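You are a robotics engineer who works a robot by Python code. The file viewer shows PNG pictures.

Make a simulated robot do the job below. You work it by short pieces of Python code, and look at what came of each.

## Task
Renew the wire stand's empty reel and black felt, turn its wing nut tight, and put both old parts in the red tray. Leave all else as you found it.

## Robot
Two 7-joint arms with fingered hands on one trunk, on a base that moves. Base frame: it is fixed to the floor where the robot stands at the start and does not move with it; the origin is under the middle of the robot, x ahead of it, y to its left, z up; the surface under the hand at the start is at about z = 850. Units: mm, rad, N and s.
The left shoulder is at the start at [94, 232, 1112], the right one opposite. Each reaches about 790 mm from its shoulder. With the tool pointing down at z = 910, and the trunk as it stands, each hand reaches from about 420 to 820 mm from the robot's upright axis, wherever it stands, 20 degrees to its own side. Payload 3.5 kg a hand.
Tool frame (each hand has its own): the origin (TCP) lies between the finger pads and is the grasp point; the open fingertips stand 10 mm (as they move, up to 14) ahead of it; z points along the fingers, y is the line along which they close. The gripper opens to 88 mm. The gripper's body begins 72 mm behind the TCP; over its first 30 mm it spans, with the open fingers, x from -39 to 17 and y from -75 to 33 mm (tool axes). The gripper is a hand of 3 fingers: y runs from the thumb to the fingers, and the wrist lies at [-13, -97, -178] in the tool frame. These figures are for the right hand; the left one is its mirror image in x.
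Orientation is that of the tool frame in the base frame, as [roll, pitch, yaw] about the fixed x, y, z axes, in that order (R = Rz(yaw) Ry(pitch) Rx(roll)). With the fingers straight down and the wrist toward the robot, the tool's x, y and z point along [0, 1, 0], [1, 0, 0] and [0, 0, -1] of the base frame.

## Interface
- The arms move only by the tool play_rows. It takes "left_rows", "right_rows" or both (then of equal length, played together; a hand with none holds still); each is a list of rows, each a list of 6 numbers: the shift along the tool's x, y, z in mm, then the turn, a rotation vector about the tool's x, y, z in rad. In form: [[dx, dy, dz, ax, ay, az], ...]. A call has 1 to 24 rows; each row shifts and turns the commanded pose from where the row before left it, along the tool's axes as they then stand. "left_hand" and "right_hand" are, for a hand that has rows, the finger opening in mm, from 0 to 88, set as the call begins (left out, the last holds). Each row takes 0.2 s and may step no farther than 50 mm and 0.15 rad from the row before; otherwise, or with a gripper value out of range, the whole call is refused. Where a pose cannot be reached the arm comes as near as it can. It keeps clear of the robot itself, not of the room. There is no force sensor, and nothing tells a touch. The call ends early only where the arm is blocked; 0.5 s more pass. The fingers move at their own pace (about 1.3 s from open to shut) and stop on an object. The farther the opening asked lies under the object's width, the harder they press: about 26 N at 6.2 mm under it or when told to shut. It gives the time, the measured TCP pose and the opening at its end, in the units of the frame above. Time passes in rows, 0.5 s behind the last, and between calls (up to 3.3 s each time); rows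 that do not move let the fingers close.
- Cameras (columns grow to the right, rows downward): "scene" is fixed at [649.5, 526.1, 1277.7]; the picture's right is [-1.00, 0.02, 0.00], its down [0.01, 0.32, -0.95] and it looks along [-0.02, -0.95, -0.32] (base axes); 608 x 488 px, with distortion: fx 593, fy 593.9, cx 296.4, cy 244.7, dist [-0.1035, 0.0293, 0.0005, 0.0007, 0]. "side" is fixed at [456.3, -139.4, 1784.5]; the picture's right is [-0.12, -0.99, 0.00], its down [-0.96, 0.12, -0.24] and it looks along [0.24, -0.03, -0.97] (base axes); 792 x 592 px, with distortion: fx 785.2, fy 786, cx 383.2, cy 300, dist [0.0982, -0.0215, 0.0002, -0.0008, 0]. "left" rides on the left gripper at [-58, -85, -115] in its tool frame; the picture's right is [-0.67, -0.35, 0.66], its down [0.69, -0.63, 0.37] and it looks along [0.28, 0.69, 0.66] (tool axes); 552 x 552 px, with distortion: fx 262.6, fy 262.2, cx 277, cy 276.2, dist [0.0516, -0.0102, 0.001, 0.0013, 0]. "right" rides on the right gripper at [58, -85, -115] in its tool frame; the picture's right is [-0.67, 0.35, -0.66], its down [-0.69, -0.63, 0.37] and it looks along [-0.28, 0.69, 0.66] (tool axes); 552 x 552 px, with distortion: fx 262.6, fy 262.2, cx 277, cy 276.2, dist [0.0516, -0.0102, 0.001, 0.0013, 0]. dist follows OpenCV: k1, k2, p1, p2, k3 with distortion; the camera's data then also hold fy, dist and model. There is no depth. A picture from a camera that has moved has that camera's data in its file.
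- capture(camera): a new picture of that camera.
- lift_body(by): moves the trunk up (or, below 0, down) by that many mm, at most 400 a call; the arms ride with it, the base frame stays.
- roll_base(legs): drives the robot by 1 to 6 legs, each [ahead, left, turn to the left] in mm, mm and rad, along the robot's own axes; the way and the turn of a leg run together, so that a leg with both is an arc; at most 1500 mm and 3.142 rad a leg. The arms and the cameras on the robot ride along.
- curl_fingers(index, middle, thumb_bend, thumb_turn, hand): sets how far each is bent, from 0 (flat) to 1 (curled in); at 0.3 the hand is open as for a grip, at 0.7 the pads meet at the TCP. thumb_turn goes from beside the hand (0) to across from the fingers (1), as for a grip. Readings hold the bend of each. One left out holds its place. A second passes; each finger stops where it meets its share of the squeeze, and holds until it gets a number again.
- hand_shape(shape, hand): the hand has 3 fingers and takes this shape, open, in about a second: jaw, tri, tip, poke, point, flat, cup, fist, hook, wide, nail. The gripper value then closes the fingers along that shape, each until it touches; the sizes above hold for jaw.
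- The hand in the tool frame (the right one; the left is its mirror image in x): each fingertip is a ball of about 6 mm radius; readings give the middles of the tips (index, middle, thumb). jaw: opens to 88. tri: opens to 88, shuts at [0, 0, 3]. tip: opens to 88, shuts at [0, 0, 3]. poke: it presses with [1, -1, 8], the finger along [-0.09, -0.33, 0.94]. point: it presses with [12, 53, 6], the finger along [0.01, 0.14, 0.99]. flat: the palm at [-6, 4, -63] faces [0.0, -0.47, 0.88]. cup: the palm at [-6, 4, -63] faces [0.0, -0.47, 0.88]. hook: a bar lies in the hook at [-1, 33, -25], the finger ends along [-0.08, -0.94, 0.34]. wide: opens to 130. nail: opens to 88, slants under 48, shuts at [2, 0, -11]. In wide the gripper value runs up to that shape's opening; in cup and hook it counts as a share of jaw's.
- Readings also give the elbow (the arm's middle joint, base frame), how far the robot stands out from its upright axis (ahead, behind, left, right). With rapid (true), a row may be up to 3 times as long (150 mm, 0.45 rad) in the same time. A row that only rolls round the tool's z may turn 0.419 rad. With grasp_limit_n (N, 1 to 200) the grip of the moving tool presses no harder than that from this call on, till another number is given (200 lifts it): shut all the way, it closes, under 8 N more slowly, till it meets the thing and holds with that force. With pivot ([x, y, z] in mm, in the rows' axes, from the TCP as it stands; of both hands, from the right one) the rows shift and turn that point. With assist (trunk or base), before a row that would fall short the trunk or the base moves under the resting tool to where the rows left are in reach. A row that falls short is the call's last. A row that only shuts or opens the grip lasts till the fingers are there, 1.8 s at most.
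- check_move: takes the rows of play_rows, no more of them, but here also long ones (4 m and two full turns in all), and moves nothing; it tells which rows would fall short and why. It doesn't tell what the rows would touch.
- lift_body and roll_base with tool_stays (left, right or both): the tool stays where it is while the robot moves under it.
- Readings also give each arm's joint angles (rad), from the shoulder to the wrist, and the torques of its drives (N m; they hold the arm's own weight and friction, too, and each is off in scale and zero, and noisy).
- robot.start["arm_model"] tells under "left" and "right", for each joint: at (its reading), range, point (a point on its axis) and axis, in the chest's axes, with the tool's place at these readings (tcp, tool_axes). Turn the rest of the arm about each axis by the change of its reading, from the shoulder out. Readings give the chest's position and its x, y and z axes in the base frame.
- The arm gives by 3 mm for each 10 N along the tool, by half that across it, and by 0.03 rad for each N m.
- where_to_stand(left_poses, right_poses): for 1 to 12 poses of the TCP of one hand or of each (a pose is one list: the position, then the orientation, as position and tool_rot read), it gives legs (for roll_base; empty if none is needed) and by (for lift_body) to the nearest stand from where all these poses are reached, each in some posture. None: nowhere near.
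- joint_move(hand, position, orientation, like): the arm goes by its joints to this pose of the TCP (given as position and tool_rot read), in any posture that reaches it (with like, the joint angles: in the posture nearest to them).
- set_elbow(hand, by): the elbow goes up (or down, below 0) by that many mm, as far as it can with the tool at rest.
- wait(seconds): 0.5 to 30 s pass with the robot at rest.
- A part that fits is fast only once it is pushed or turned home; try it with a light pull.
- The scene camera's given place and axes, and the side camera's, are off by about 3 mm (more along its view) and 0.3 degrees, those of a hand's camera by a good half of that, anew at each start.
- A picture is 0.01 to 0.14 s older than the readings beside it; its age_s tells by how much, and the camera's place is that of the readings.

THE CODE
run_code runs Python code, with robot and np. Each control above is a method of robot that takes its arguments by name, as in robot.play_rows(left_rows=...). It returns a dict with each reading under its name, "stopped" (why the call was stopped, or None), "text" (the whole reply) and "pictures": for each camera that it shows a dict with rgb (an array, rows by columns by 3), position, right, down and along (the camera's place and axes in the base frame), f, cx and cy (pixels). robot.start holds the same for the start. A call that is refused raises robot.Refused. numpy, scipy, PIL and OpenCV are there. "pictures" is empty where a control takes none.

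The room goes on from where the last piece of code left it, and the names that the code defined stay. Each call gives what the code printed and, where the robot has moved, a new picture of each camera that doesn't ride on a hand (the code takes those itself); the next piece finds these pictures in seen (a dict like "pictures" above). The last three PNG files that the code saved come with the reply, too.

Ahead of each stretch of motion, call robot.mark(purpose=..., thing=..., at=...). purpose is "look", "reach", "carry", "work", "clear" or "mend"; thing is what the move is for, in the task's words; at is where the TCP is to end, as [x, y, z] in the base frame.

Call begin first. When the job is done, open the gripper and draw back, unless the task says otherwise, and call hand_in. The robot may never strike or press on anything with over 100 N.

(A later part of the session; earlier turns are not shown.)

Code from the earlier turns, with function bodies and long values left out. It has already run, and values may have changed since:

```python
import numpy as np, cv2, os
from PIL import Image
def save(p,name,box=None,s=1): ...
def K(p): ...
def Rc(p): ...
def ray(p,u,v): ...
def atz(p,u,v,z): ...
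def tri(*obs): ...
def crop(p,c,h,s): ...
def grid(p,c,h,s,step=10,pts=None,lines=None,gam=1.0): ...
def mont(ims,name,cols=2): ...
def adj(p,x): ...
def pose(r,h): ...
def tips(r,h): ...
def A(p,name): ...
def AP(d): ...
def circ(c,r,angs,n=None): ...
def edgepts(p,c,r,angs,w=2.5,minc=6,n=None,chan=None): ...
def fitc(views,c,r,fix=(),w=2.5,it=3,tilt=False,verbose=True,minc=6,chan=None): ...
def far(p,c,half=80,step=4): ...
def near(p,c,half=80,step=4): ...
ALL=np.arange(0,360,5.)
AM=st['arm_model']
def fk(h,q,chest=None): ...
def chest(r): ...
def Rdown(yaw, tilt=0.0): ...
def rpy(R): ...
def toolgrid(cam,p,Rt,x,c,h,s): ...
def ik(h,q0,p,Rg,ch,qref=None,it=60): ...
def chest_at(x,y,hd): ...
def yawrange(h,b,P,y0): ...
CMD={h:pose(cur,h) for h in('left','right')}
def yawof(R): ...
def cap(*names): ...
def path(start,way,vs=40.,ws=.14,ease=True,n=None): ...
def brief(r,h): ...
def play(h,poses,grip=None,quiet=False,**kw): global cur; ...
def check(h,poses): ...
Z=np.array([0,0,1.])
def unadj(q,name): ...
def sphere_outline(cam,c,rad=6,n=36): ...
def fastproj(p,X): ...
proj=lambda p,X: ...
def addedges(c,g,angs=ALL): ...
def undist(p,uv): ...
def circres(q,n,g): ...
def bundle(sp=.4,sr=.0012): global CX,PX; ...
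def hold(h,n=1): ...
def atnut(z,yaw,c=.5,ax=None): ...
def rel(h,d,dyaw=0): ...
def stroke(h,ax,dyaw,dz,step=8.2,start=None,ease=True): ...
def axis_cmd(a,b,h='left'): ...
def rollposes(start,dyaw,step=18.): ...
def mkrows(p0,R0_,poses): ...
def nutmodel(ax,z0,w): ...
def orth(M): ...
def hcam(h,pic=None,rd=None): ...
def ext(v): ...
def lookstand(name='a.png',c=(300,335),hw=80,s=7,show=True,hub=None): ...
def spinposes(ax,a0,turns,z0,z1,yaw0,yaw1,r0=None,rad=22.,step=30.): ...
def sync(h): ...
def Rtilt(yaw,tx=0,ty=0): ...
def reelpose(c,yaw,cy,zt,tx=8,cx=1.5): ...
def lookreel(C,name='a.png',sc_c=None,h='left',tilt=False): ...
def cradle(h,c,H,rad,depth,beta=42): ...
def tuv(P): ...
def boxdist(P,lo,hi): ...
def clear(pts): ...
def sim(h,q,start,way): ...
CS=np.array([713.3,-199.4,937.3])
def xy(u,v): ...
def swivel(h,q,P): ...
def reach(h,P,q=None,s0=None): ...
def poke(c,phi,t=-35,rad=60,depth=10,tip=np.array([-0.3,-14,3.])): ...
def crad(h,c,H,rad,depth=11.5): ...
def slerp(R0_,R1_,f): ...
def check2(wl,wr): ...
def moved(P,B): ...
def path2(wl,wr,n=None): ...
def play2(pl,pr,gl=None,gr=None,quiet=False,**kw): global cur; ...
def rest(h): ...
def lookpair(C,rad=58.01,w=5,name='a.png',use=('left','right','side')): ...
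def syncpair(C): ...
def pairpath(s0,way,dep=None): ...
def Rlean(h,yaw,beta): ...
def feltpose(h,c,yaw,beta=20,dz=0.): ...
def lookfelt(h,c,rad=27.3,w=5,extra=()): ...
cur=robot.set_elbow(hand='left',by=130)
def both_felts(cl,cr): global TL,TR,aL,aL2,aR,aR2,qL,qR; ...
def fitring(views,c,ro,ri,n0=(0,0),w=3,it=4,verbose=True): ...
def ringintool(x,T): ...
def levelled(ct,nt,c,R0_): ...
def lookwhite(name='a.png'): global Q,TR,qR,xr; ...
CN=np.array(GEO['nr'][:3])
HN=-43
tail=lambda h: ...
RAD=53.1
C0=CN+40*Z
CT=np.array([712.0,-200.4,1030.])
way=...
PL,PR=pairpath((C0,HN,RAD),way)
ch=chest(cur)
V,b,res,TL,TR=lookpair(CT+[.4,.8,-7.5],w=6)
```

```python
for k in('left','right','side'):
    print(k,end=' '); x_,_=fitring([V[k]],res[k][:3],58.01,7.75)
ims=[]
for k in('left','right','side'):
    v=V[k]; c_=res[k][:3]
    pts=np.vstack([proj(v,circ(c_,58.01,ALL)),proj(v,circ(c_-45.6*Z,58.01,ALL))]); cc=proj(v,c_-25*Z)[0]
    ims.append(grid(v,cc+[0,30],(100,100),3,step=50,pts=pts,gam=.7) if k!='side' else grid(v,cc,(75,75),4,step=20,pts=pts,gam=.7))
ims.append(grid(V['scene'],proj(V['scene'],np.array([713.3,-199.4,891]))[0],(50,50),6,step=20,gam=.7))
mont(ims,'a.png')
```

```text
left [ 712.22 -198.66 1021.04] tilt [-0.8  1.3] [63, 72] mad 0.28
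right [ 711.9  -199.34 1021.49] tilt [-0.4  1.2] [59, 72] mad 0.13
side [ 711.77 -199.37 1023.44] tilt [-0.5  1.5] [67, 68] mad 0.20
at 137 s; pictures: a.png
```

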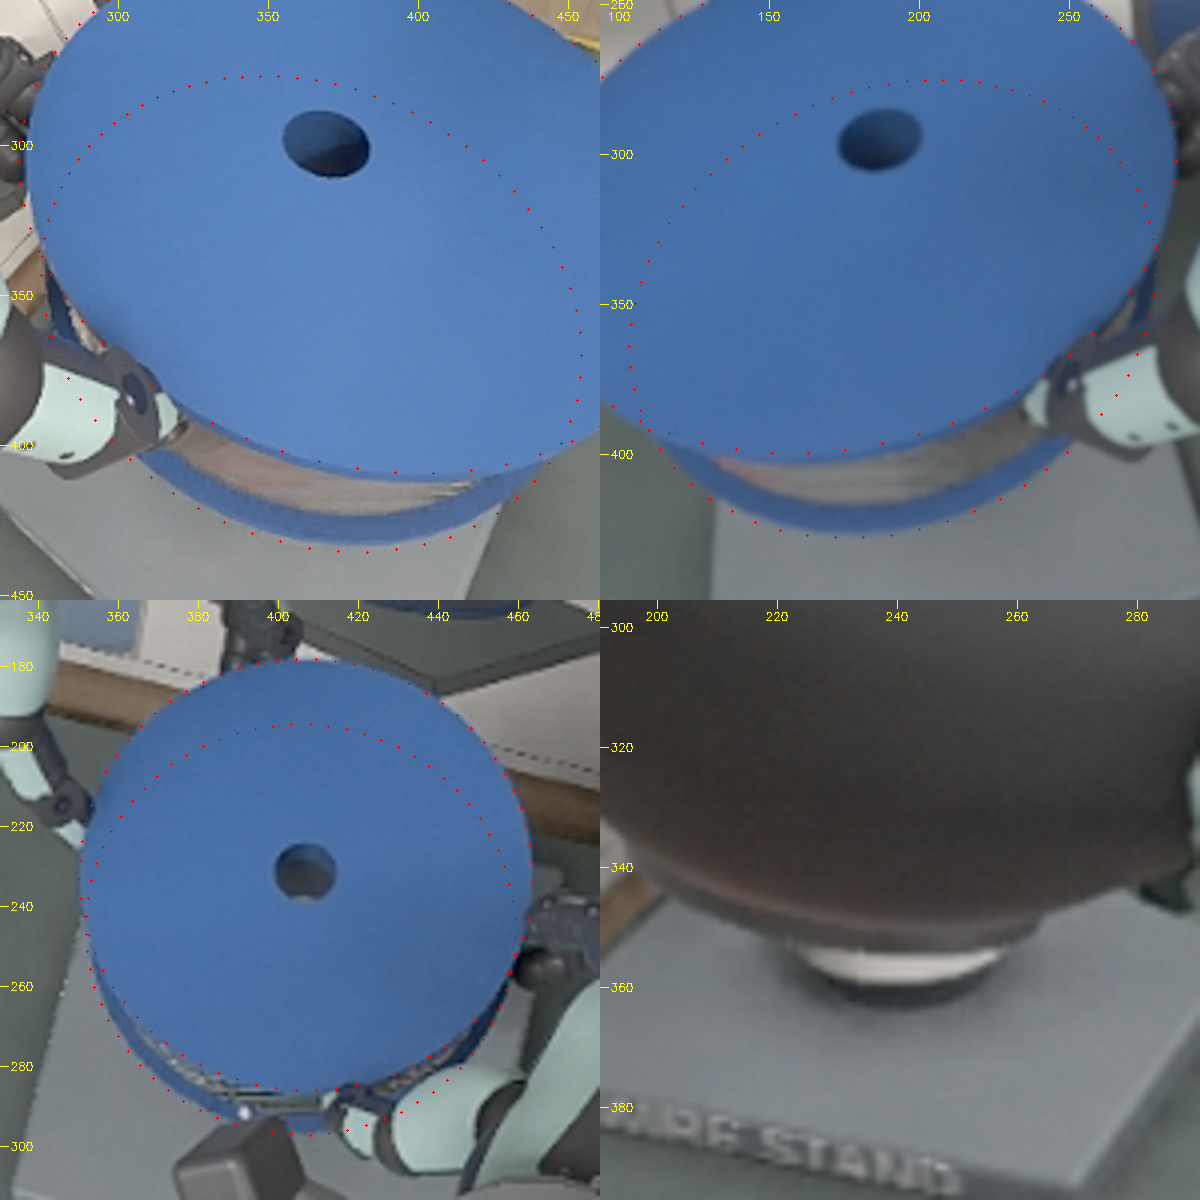

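```python
C1=CT+[.65,.95,-27]
PL,PR=pairpath((CT,-55,RAD),[(CT+[.65,.95,-8],-55,RAD,6),(C1,-55,RAD,6)])
r=play2(PL,PR)
V,b,res,TL,TR=lookpair(np.array([712.9,-198.3,994.3]),w=5)
RR={}
for k in('left','right','side'):
    print(k,end=' '); RR[k],_=fitring([V[k]],res[k][:3],58.01,7.75); print('   bottom',np.round(RR[k][:2]-45.6*RR[k][3:],2))
```

```text
left t 138.4 p [ 754.  -170.7  989.8] yaw -50.4 dp [ 3.2  2.  -2.6] drot [0.011 0.005 0.009] gap 48.2 stopped None
   tips [[-2.8, 31.6, 3.9], [9.0, 26.8, 2.8], [4.7, -30.8, 2.0]] bend [0.46, 0.51, 0.48, 1.0] elbow [669.5, 240.2, 1160.6]
   q [1.752, 1.234, -1.494, 1.567, 2.384, -0.77, 0.609] tau [12.78, 1.88, 13.84, 0.95, 1.83, 1.29, 0.25]
right t 138.4 p [ 675.9 -227.2  989.2] yaw -58.9 dp [ 1.4 -1.  -3.2] drot [0.003 0.002 0.004] gap 49.7 stopped None
   tips [[3.1, 31.0, 3.6], [-9.7, 28.9, 4.6], [-5.9, -31.9, 1.7]] bend [0.47, 0.49, 0.46, 1.0] elbow [332.0, -425.6, 1093.0]
   q [1.634, 0.658, -1.119, 1.857, 1.278, -1.726, 2.759] tau [22.0, 2.06, 6.24, 0.53, -2.09, 0.54, 0.24]
   right arm clear (73, 74)
left [ 715.19 -198.55  995.4    58.01]  n [57] mad 0.4
right [ 713.28 -199.55  994.22   58.01]  n [64] mad 0.5
side [ 713.46 -198.85  994.3    58.01]  n [70] mad 0.23
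all [ 713.74 -198.88  993.49   58.01] [-0.021  0.036] n [64, 64, 68] mad 0.34
left dp [ 3.6  1.7 -3.5] tips radial [55.8 61.2 57.1] below top [ 9.6 15.6  9.1]
right dp [ 0.2 -1.4 -3.7] tips radial [55.3 61.6 58.3] below top [ 7.9 16.5  8.9]
left [ 714.13 -199.29  994.18] tilt [-1.2  1.2] [62, 72] mad 0.27
   bottom [ 715.06 -200.23]
right [ 713.37 -199.32  994.  ] tilt [-0.9  1.1] [63, 72] mad 0.15
   bottom [ 714.09 -200.22]
side [ 712.72 -198.56  996.02] tilt [-0.7  1. ] [68, 71] mad 0.16
   bottom [ 713.27 -199.33]
at 138 s; pictures: scene, side, a.png
```

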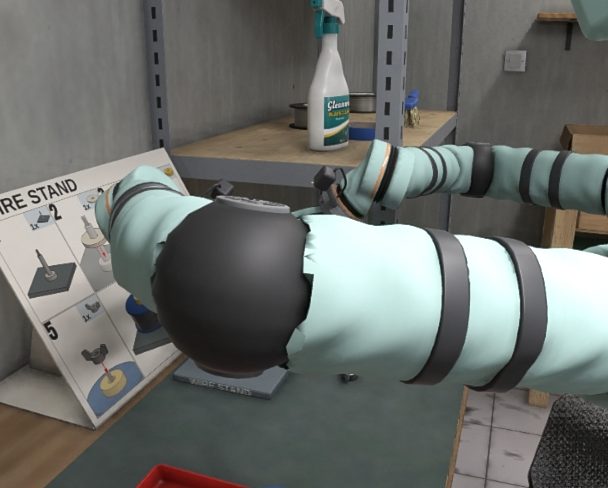

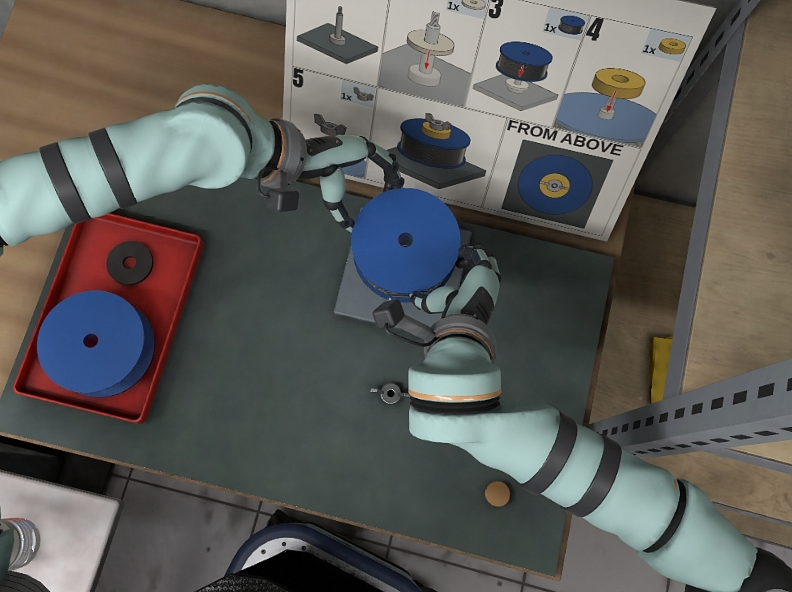

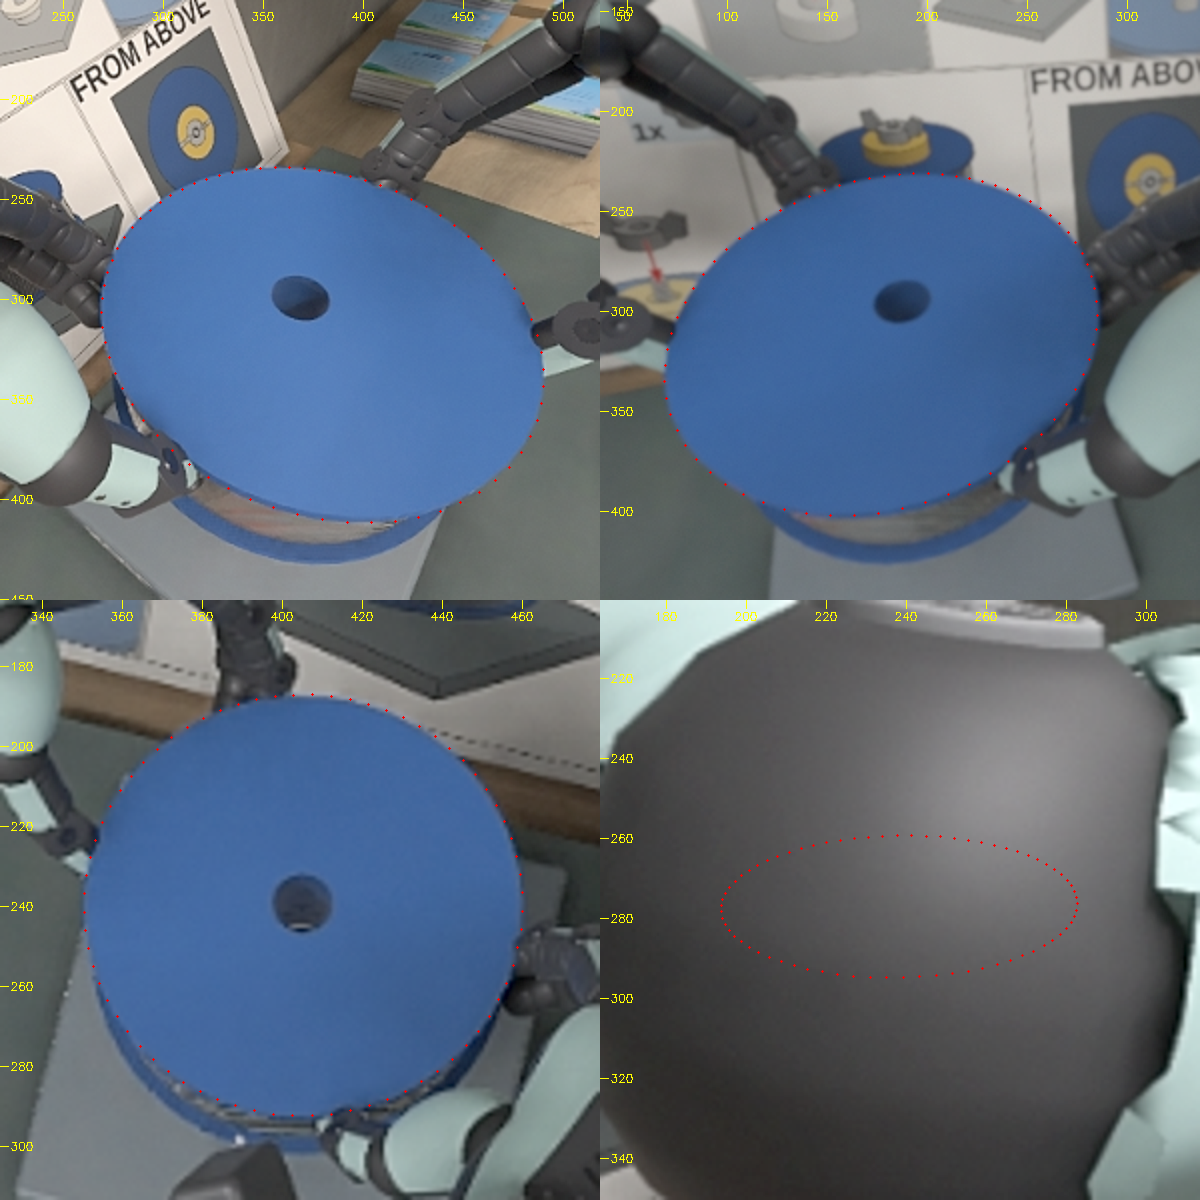

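```python
C2=C1+[-.6,.1,-20]
PL,PR=pairpath((C1,-55,RAD),[(C1+[-.6,.1,-3],-55,RAD,3),(C2,-55,RAD,4)])
r=play2(PL,PR)
V,b,res,TL,TR=lookpair(np.array([713.2,-199,974.3]),w=6)
for k in('left','right','side'):
    print(k,end=' '); RR[k],_=fitring([V[k]],res[k][:3],58.01,7.75); print('   bottom',np.round(RR[k][:2]-45.6*RR[k][3:],2))
```

```text
left t 140.3 p [ 751.9 -170.   969.9] yaw -50.4 dp [ 1.7  2.6 -2.5] drot [0.012 0.004 0.009] gap 48.7 stopped None
   tips [[-4.1, 31.5, 2.5], [9.6, 27.8, 3.0], [5.0, -32.5, 2.0]] bend [0.47, 0.5, 0.48, 1.0] elbow [668.3, 240.1, 1157.3]
   q [1.707, 1.22, -1.494, 1.569, 2.358, -0.728, 0.581] tau [12.48, 2.66, 13.98, 0.62, 1.7, 1.17, 0.14]
right t 140.3 p [ 673.4 -226.7  968.4] yaw -58.9 dp [-0.5 -0.6 -4. ] drot [0.002 0.    0.004] gap 49.7 stopped None
   tips [[3.1, 31.0, 3.6], [-9.7, 28.9, 4.6], [-5.9, -31.9, 1.7]] bend [0.47, 0.49, 0.46, 1.0] elbow [329.3, -422.6, 1082.6]
   q [1.6, 0.653, -1.15, 1.862, 1.218, -1.693, 2.768] tau [21.89, 2.0, 6.25, 0.58, -2.09, 0.46, 0.2]
   right arm clear (74, 75)
left [ 712.88 -197.46  975.37   58.01]  n [63] mad 0.58
right [ 710.79 -197.63  975.94   58.01]  n [47] mad 0.25
side [ 712.58 -198.83  974.3    58.01]  n [60] mad 0.21
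all [ 711.89 -198.6   973.67   58.01] [-0.017  0.03 ] n [64, 63, 61] mad 0.36
left dp [ 2.5  2.4 -3.1] tips radial [56.2 62.5 58.1] below top [ 7.3 15.8  8.9]
right dp [-0.7 -1.2 -4.1] tips radial [56.6 62.7 57.4] below top [ 9.9 18.5 11. ]
left [ 712.03 -198.11  974.53] tilt [-1.2  1.3] [64, 72] mad 0.27
   bottom [ 713.02 -199.11]
right [ 711.92 -198.76  973.44] tilt [-1.   1.5] [63, 72] mad 0.14
   bottom [ 712.73 -199.93]
side [ 711.91 -198.49  975.41] tilt [-1.4  1.9] [60, 72] mad 0.15
   bottom [ 713.01 -199.97]
at 140 s; pictures: scene, side, a.png
```

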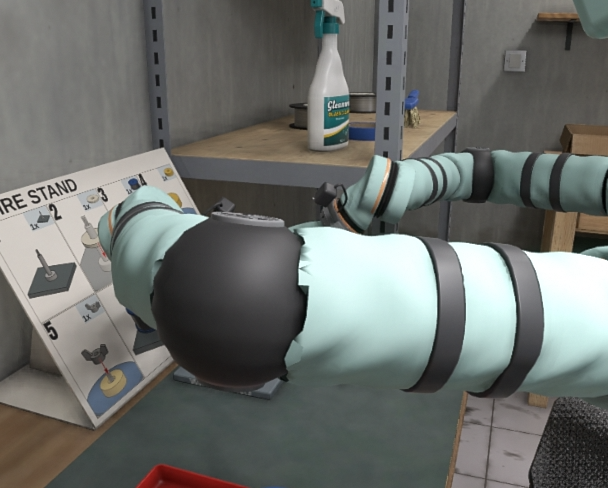

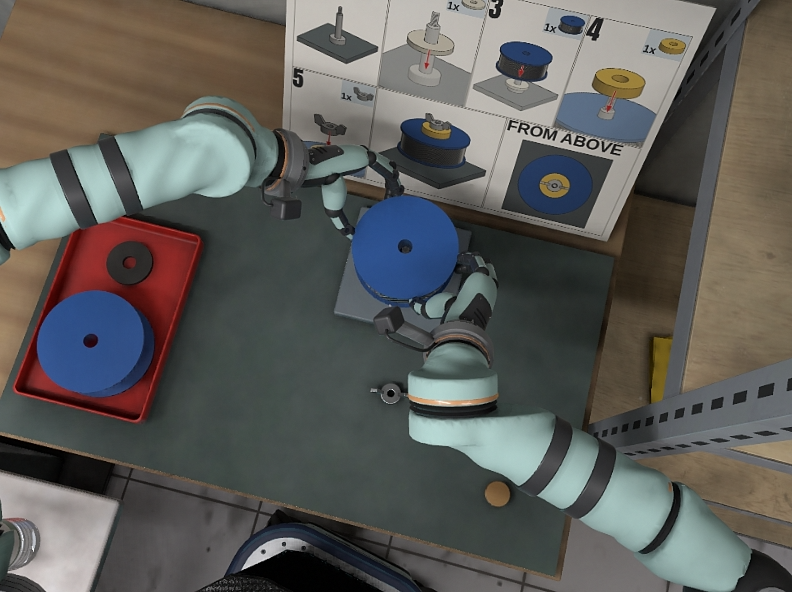

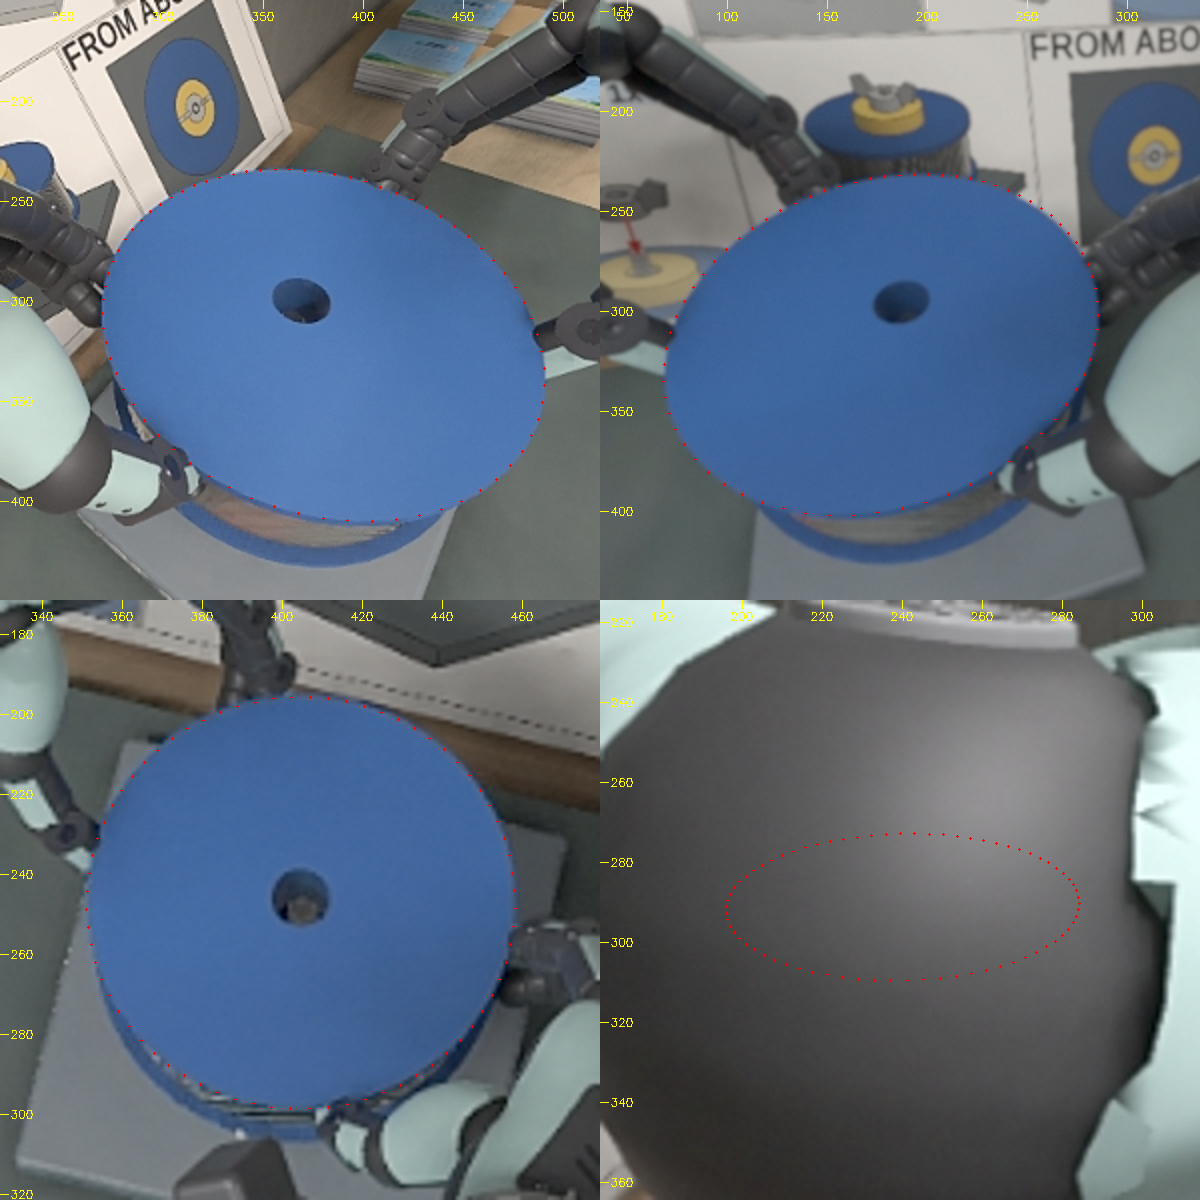

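```python
C3=np.array([C2[0]+.6,C2[1]-.3,938.5])
PL,PR=pairpath((C2,-55,RAD),[(C3+14*Z,-55,RAD,7),(C3,-55,RAD,4)])
r=play2(PL,PR)
V,b,res,TL,TR=lookpair(np.array([713.2,-199.3,937.3]),w=6)
for k in('left','right','side'):
    print(k,end=' '); RR[k],_=fitring([V[k]],res[k][:3],58.01,None)
```

```text
left t 142.6 p [ 752.9 -170.3  929.6] yaw -50.3 dp [2.1 2.6 1.7] drot [0.004 0.003 0.01 ] gap 48.0 stopped None
   tips [[-4.1, 31.5, 2.5], [9.6, 27.8, 3.0], [2.7, -31.3, 1.5]] bend [0.46, 0.5, 0.5, 1.0] elbow [671.9, 234.0, 1132.1]
   q [1.609, 1.182, -1.478, 1.548, 2.318, -0.658, 0.515] tau [9.04, 0.74, 8.62, 1.51, 0.98, 0.02, 0.0]
right t 142.6 p [ 672.2 -227.3  927.9] yaw -58.8 dp [-2.3 -0.9 -0. ] drot [ 0.003 -0.004  0.004] gap 48.9 stopped None
   tips [[3.5, 31.0, 2.9], [-9.7, 28.9, 4.6], [-3.2, -32.1, 1.3]] bend [0.47, 0.49, 0.47, 1.0] elbow [323.7, -422.7, 1054.0]
   q [1.517, 0.628, -1.187, 1.847, 1.093, -1.634, 2.758] tau [16.22, 1.26, 3.76, 0.9, -0.38, 0.54, -0.01]
   right arm clear (77, 78)
left [ 713.   -199.49  937.06   58.01]  n [66] mad 0.14
right [ 712.55 -200.29  936.32   58.01]  n [65] mad 0.23
side [ 712.9  -199.89  937.3    58.01]  n [72] mad 0.14
all [ 712.68 -199.97  936.29   58.01] [-0.002  0.011] n [68, 65, 72] mad 0.29
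left dp [2.4 2.2 0.5] tips radial [56.7 63.1 57.7] below top [ 9.7 18.3  9.9]
right dp [-1.7 -1.8  0.2] tips radial [55.7 62.  57.9] below top [ 9.7 19.1  9.7]
left [ 712.86 -199.59  936.9 ] tilt [-0.2  0.2] [66] mad 0.11
right [ 712.62 -200.31  936.2 ] tilt [-0.1 -0. ] [64] mad 0.22
side [ 712.82 -199.75  937.13] tilt [-0.5  1.1] [69] mad 0.15
at 143 s; pictures: scene, side, a.png
```

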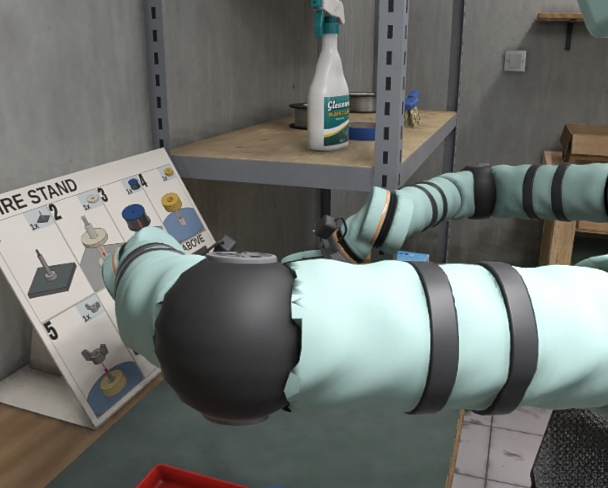

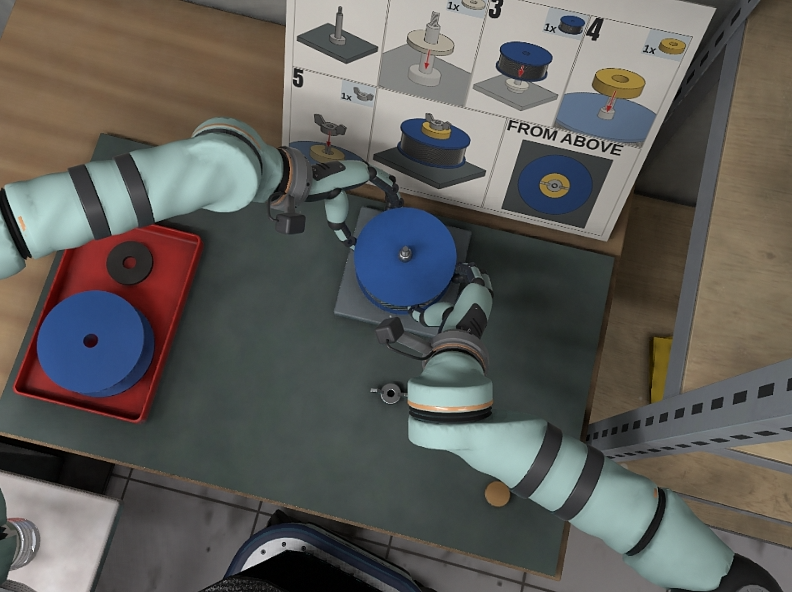

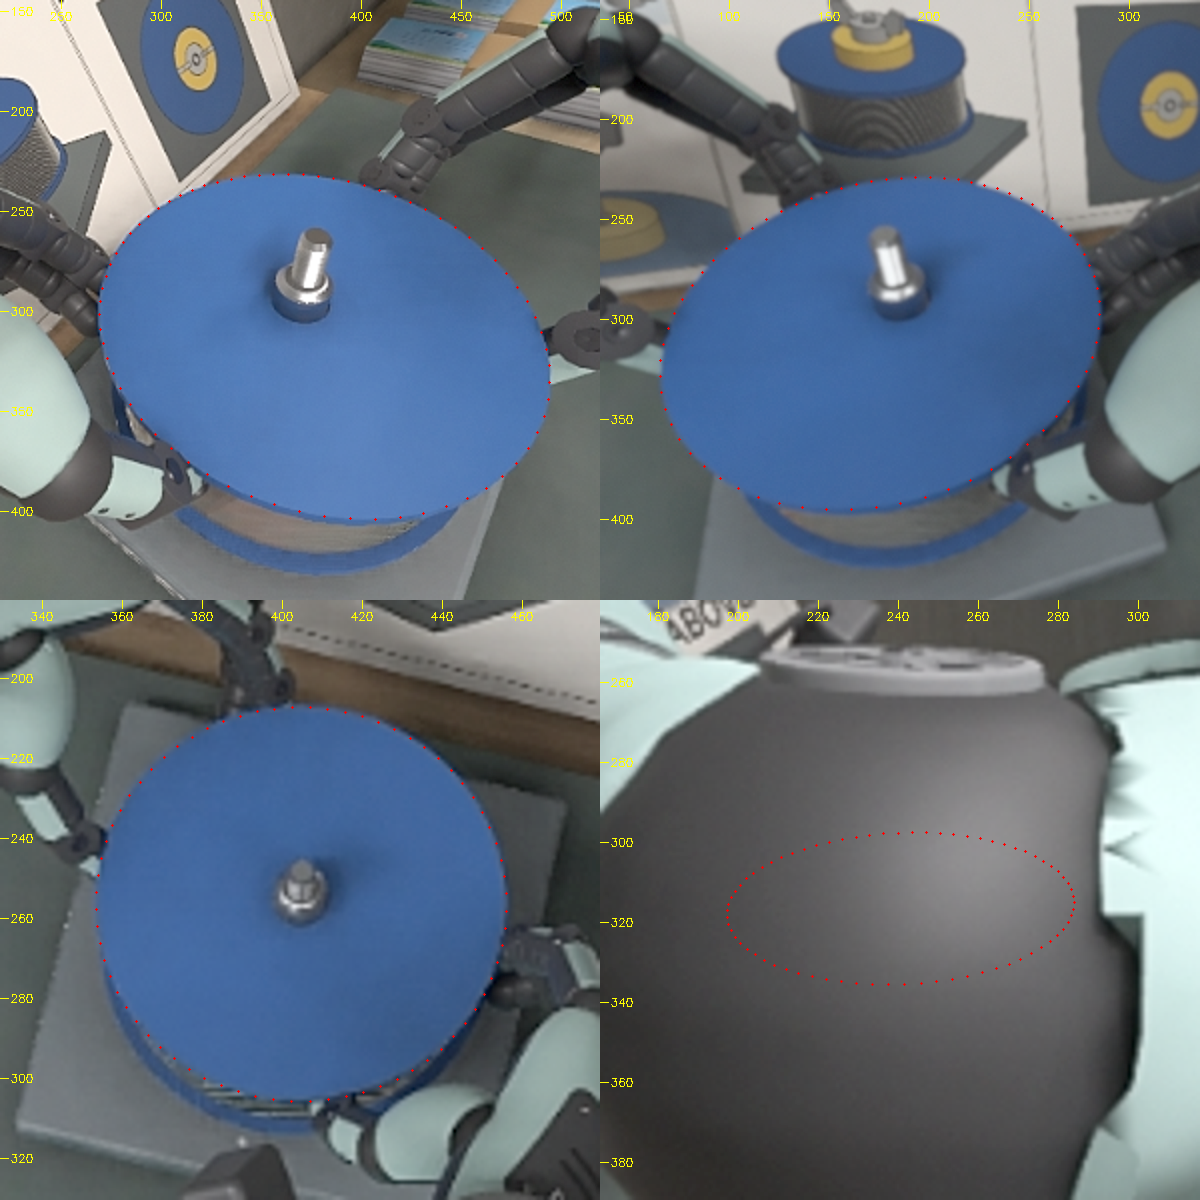

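```python
ch=chest(cur)
SP=np.array([541.,-242,874.]); NUT=np.array([568.5,-165,871.8])
pR0,RR0=crad('right',C3,-55,74); pL0,RL0=crad('left',C3,-55,74)
wR=[(pR0,RR0,7),(pR0+[-12,-8,45],RR0,25),(np.array([560,-255,1100.]),RR0,45),(np.array([490,-275,1190.]),RR0,45)]
qR=sim('right',np.array(cur['right_joint angles']),CMD['right'],wR)
wL=[(pL0,RL0,7),(pL0+[6,4,45],RL0,25),(np.array([745,-160,1020.]),slerp(RL0,Rdown(-55),.25),35),(np.array([630,-195,1010.]),slerp(RL0,Rdown(-55),.8),40),(SP+[5,5,70],Rdown(-55),35),(SP,Rdown(-55))]
qL=sim('left',np.array(cur['left_joint angles']),CMD['left'],wL)
print(np.round(AM['left']['range'],2))
```

```text
    right [ 655. -240.  928.] err 0.0 q [ 1.48  0.69 -1.18  1.91  1.09 -1.63  2.76] elbow [ 312. -436. 1055.] wrist [ 506. -224. 1065.] clear (77, 78)
    right [ 643. -248.  973.] err 0.0 q [ 1.55  0.76 -1.13  1.97  1.23 -1.69  2.76] elbow [ 304. -446. 1083.] wrist [ 494. -232. 1110.] clear (80, 81)
    right [ 560. -255. 1100.] err 0.0 q [ 1.76  1.01 -0.94  2.2   1.73 -1.91  2.87] elbow [ 254. -470. 1169.] wrist [ 411. -238. 1237.] clear (91, 93)
    right [ 490. -275. 1190.] err 0.0 q [ 1.92  1.24 -0.78  2.22  2.11 -1.99  2.81] elbow [ 188. -477. 1221.] wrist [ 341. -258. 1327.] clear (128, 180)
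    left [ 771. -159.  928.] err 0.0 q [ 1.54  1.17 -1.4   1.47  2.37 -0.73  0.44] elbow [ 676.  238. 1117.] wrist [ 806.  -13. 1065.] clear (430, 410)
    left [ 777. -155.  973.] err 0.0 q [ 1.6   1.2  -1.36  1.45  2.41 -0.85  0.5 ] elbow [ 674.  242. 1134.] wrist [ 812.   -9. 1110.] clear (451, 427)
    left [ 745. -160. 1020.] err 0.0 q [ 1.88  1.25 -1.56  1.62  2.26 -0.84  0.71] elbow [ 663.  240. 1192.] wrist [ 763.  -28. 1173.] clear (415, 401)
    left [ 630. -195. 1010.] err 0.0 q [ 2.27  1.05 -1.84  1.98  1.71 -0.9   1.44] elbow [ 635.  177. 1268.] wrist [ 603.  -96. 1185.] clear (287, 292)
    left [ 546. -237.  944.] err 0.0 q [ 2.28  0.7  -1.87  2.02  1.46 -1.05  1.93] elbow [ 611.   73. 1266.] wrist [ 501. -150. 1122.] clear (206, 208)
    left [ 541. -242.  874.] err 0.0 q [ 2.14  0.59 -1.92  1.99  1.25 -1.07  2.09] elbow [ 620.   43. 1218.] wrist [ 496. -155. 1052.] clear (200, 204)
[[-1.15  2.97]
 [-0.4   2.57]
 [-2.57  2.57]
 [ 0.03  2.51]
 [-2.86  2.86]
 [-2.86  2.86]
 [-3.    3.  ]]
at 143 s; pictures: none, as the robot has not moved
```

```python
pa,pb=pairpath((C3,-55,RAD),[(C3,-55,74,7)])
wR=[(pR0+[-12,-8,45],RR0,30),(np.array([560,-255,1100.]),RR0,45),(np.array([490,-272,1185.]),RR0,45)]
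wL=[(pL0+[6,4,45],RL0,25),(np.array([750,-160,1020.]),slerp(RL0,Rdown(-55),.25),28),(np.array([630,-195,1005.]),slerp(RL0,Rdown(-55),.8),36),(SP+[3,4,52],Rdown(-55),32)]
a=path(pa[-1],wL); b_=path(pb[-1],wR)
PL=pa+a; PR=pb+b_; PR=PR+[PR[-1]]*(len(PL)-len(PR)); print(len(PL),len(PR))
def handpts(h,T):
    s=-1 if h=='left' else 1
    return T[0]+np.array([[0,45,0],[0,-45,0],[0,0,-80],[58*s,-85,-115],[-13*s,-97,-178],[0,-40,-120]])@T[1].T
print([int(np.linalg.norm(handpts('left',l)[:,None]-handpts('right',r_)[None],axis=2).min()) for l,r_ in zip(PL,PR)])
r=check2(PL,PR)
```

```text
17 17
[95, 111, 127, 135, 141, 153, 167, 177, 182, 153, 131, 122, 121, 119, 126, 123, 121]
every row is in reach
left
at 143 s; pictures: scene, side
```

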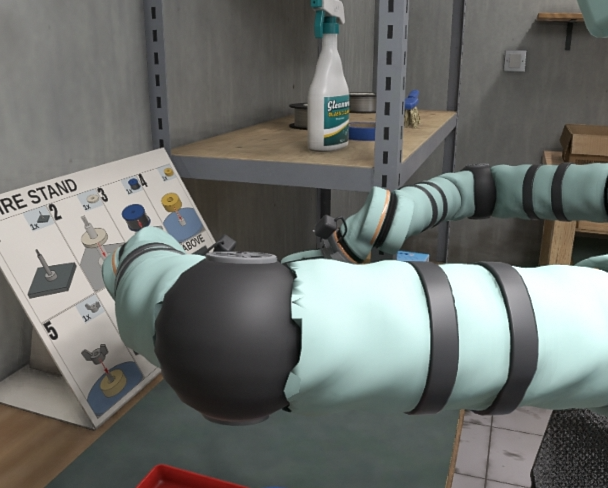

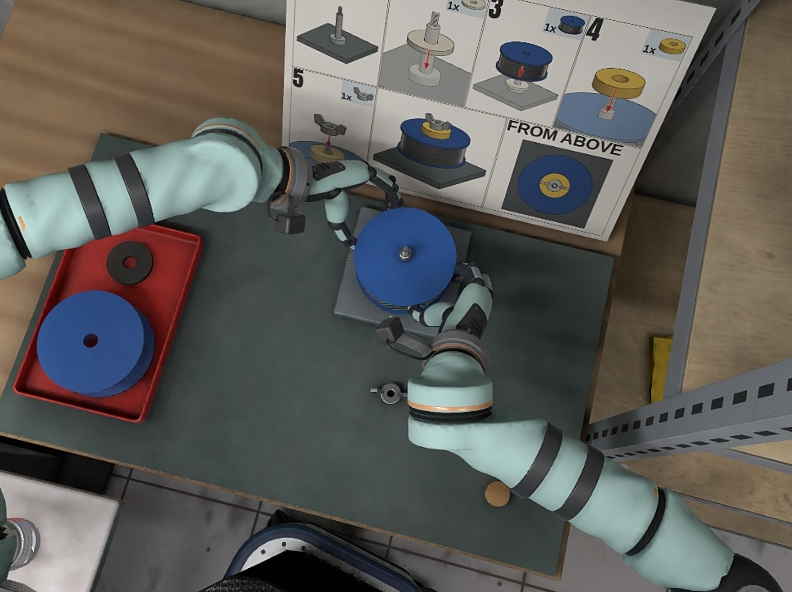

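```python
robot.mark(purpose="clear",thing="full reel",at=[float(v) for v in np.round(pL0+[6,4,45],1)])
sL=crad('left',C3,-55,RAD); sR=crad('right',C3,-55,RAD)
a=path(CMD['left'],[(pL0,RL0,7),(pL0+[6,4,45],RL0,22)]); b_=path(CMD['right'],[(pR0,RR0,7),(pR0+[-10,-7,45],RR0,22)],n=len(a))
r=play2(a,b_,70,70,quiet=True)
print(r['stopped'])
if not r['stopped']:
    robot.mark(purpose="reach",thing="spacer",at=[541,-242,874])
    a=path(CMD['left'],wL[1:]); b_=path(CMD['right'],[(np.array([560,-255,1100.]),RR0,45),(np.array([490,-272,1195.]),RR0,45)])
    b_=b_+[b_[-1]]*(len(a)-len(b_))
    r=play2(a,b_)
    q,(p,Rt)=hcam('left'); Q=cap('side','scene')
    xs,f_=fitring([q],SP,24.04,7.85,w=6)
    print('tcp',np.round(p,1),'cmd',np.round(CMD['left'][0],1),'in tool',np.round(Rt.T@(xs[:3]-p),1))
    Image.fromarray(grid(q,(276,276),(276,276),2,step=50,pts=proj(q,f_(24.04)),gam=.7)).save('a.png')
```

```text
None
left t 147.8 p [ 545.3 -238.7  927. ] yaw -54.8 dp [ 1.3 -0.7  1. ] drot [-0.003 -0.002  0.003] gap 69.9 stopped None
   tips [[-5.4, 40.1, 3.6], [9.5, 40.6, 3.4], [0.0, -41.8, 2.2]] bend [0.38, 0.38, 0.39, 0.98] elbow [622.2, 73.3, 1243.9]
   q [2.21, 0.703, -1.822, 2.047, 1.421, -1.126, 1.979] tau [8.24, 5.38, 6.89, -1.43, -0.21, -0.12, 0.03]
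right t 147.8 p [ 489.8 -272.3 1193.6] yaw -58.8 dp [-0.2 -0.3 -1.4] drot [ 0.003 -0.004  0.004] gap 70.5 stopped None
   tips [[4.8, 41.2, 4.3], [-9.7, 40.6, 3.6], [0.0, -40.9, 2.9]] bend [0.38, 0.38, 0.38, 0.99] elbow [175.9, -470.4, 1239.4]
   q [2.032, 1.272, -0.878, 2.218, 2.119, -1.915, 2.786] tau [11.21, 1.52, 2.62, -2.44, -0.55, -0.03, -0.03]
   right arm clear (147, 242)
[ 541.61 -243.28  873.09] tilt [-0.2  0. ] [72, 72] mad 0.12
tcp [ 545.2 -238.4  926.1] cmd [ 544. -238.  926.] in tool [-5.7  1.8 53. ]
at 148 s; pictures: scene, side, a.png
```

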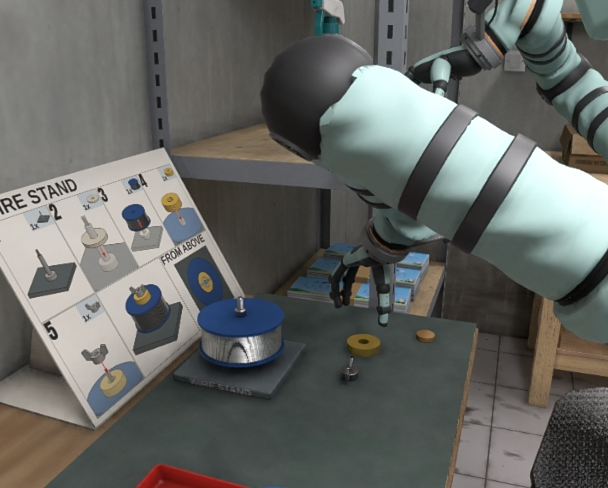

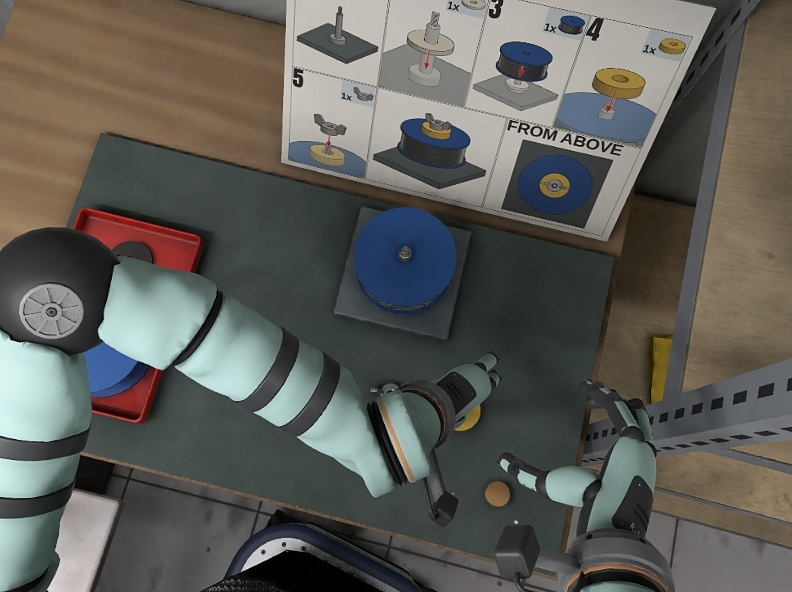

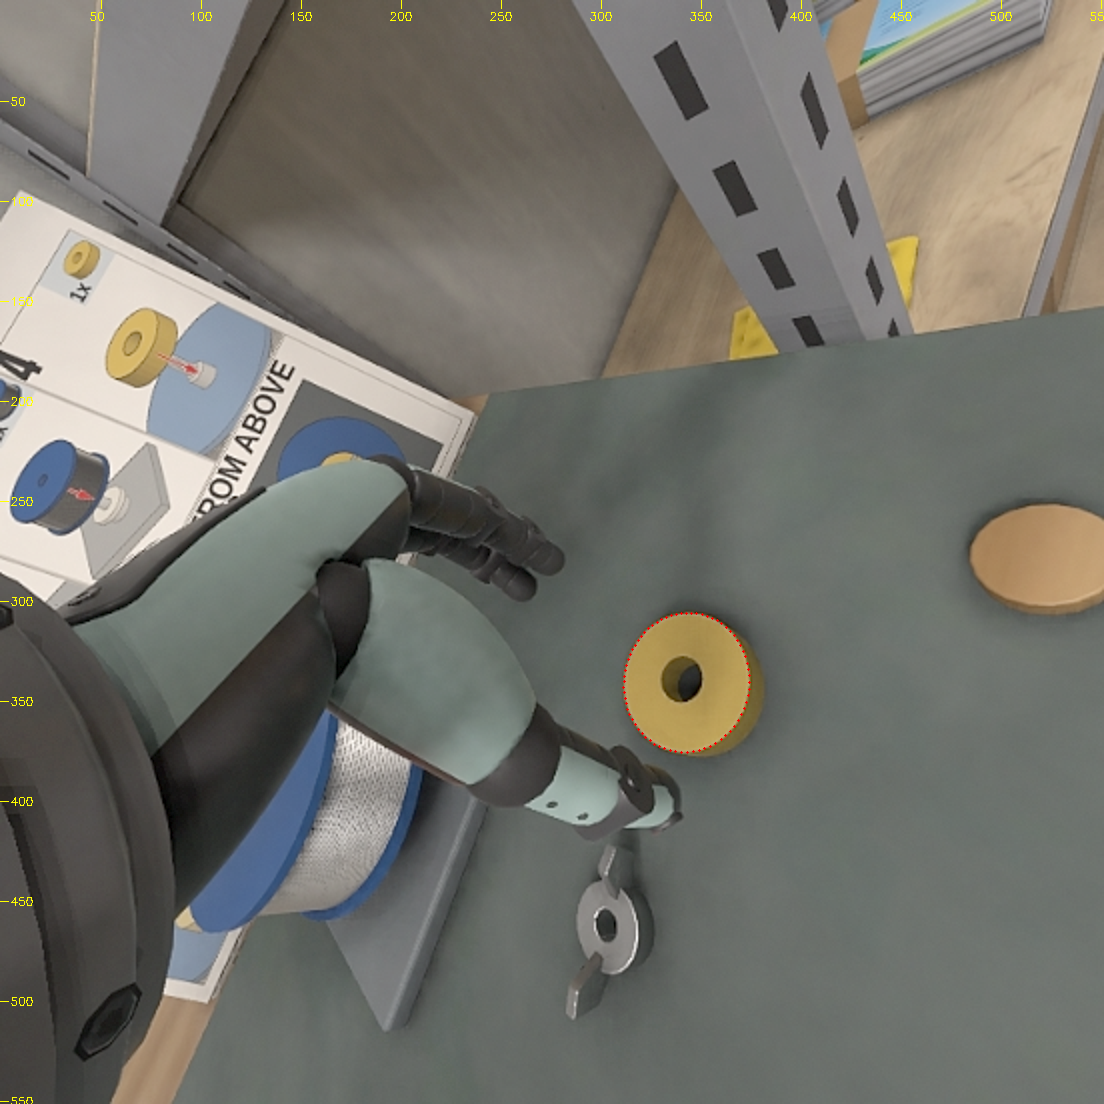

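```python
qN=q; TN=(p,Rt)
CMD['left']=(p,Rt)
Rg=Rdown(-55); pg=xs[:3]-Rg@np.array([1.,0,0])+.5*Z
r=play('left',path(CMD['left'],[(pg+20*Z,Rg,18),(pg,Rg,10)]),quiet=True)
r=play('left',hold('left',1),grip=40,grasp_limit_n=200)
q,(p,Rt)=hcam('left'); xs2,f_=fitring([q],xs[:3],24.04,7.85,w=5); print('in tool',np.round(Rt.T@(xs2[:3]-p),1))
Image.fromarray(grid(q,(300,335),(100,100),5,step=50,pts=proj(q,f_(24.04)),gam=.7)).save('a.png')
```

```text
left t 150.5 p [ 541.1 -242.9  873.7] yaw -54.9 dp [0.3 1.  0.1] drot [ 0.003 -0.002  0.002] gap 37.7 stopped None
   tips [[-4.9, 27.4, 2.8], [10.0, 26.3, 2.9], [-0.3, -26.0, 2.4]] bend [0.51, 0.52, 0.55, 1.0] elbow [623.4, 49.1, 1209.4]
   q [2.094, 0.618, -1.852, 2.014, 1.269, -1.145, 2.079] tau [9.17, 4.9, 6.86, -0.76, 0.03, -0.15, 0.04]
[ 542.78 -243.11  873.54] tilt [ 0.2 -0.2] [44, 72] mad 0.18
in tool [ 1.8  1.3 -0.5]
at 151 s; pictures: scene, side, a.png
```

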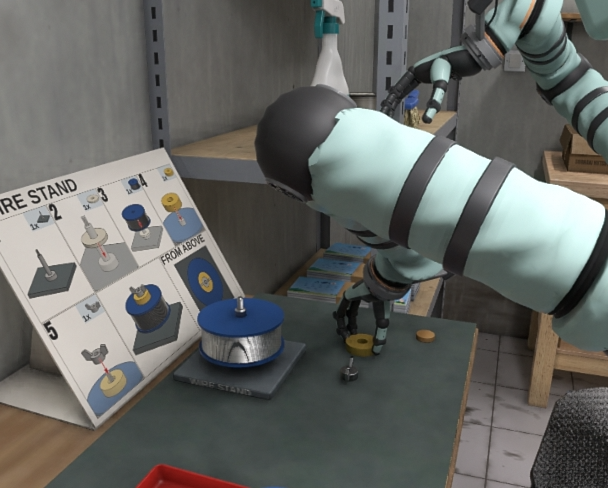

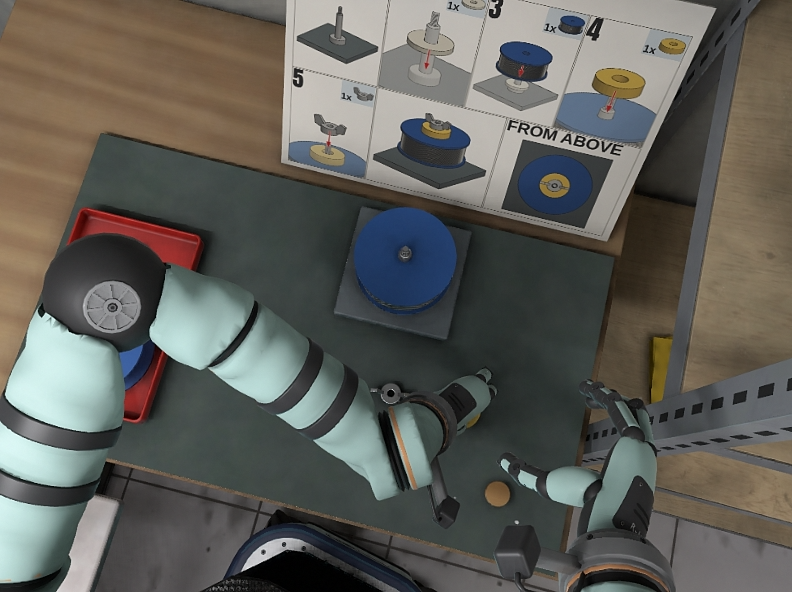

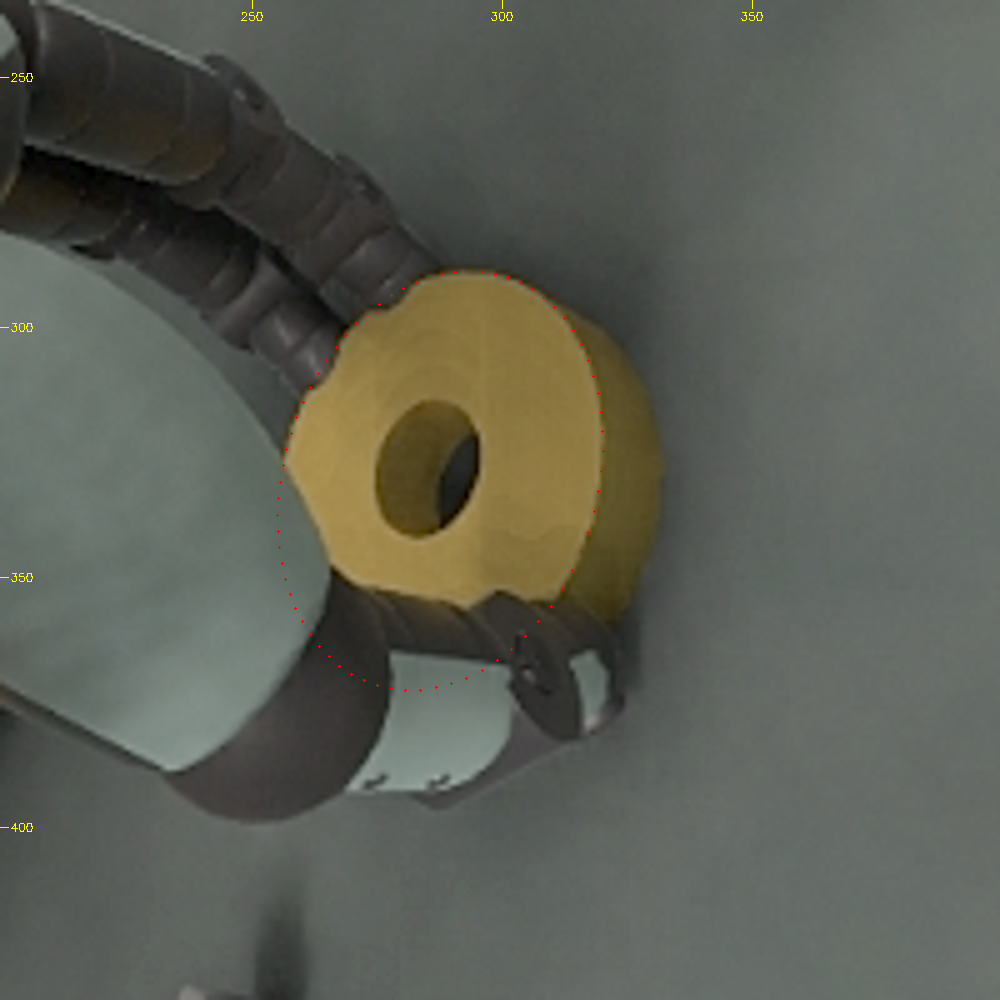

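```python
robot.mark(purpose="carry",thing="spacer",at=[712,-199,949])
ct,nt=ringintool(xs2,(p,Rt)); print(np.round(ct,2),np.round(nt,3))
R1=Rdown(-45); tgt=np.array([713.1,-199.5,982.])
pT=tgt-R1@ct
p0=CMD['left'][0]
ps=path(CMD['left'],[(p0+[2,0,30],Rg,14),(np.array([595,-230,975.]),Rdown(-51),35),(np.array([670,-210,992.]),Rdown(-47),35),(pT,R1,20)])
r=play('left',ps)
q,(p,Rt)=hcam('left'); Q=cap('side','scene')
xs3,f_=fitring([q],p+Rt@ct,24.04,7.85,w=4); print('in tool',np.round(Rt.T@(xs3[:3]-p),1))
xr,g_=fitring([q],CS,58.01,None,w=5)
print('side reel',end=' '); _=fitc([(Q['side'],ALL)],CS,58.01,fix=('r','z'),w=3)
Image.fromarray(grid(q,(310,335),(130,130),4,step=50,pts=np.vstack([proj(q,f_(24.04)),proj(q,g_(58.01))]),gam=.7)).save('a.png')
```

```text
[ 1.83  1.27 -0.51] [ 0.003  0.002 -1.   ]
left t 153.4 p [ 710.4 -198.8  980.2] yaw -45.3 dp [-0.5  1.1 -1.3] drot [ 0.005 -0.    -0.004] gap 40.6 stopped None
   tips [[-5.1, 26.5, 4.6], [9.8, 26.2, 4.2], [-0.4, -27.7, 2.4]] bend [0.51, 0.52, 0.51, 1.0] elbow [645.7, 157.9, 1240.6]
   q [2.154, 0.988, -1.826, 1.78, 1.653, -1.054, 1.459] tau [10.3, 3.21, 8.37, -2.11, -0.28, 0.03, 0.02]
[ 712.39 -197.68  979.96] tilt [ 2.4 -0.1] [52, 71] mad 0.21
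in tool [ 2.3 -0.1  0.6]
[ 713.33 -199.87  936.59] tilt [-0.   0.3] [61] mad 0.10
side reel [ 713.27 -200.    937.3    58.01]  n [45] mad 0.22
at 153 s; pictures: scene, side, a.png
```

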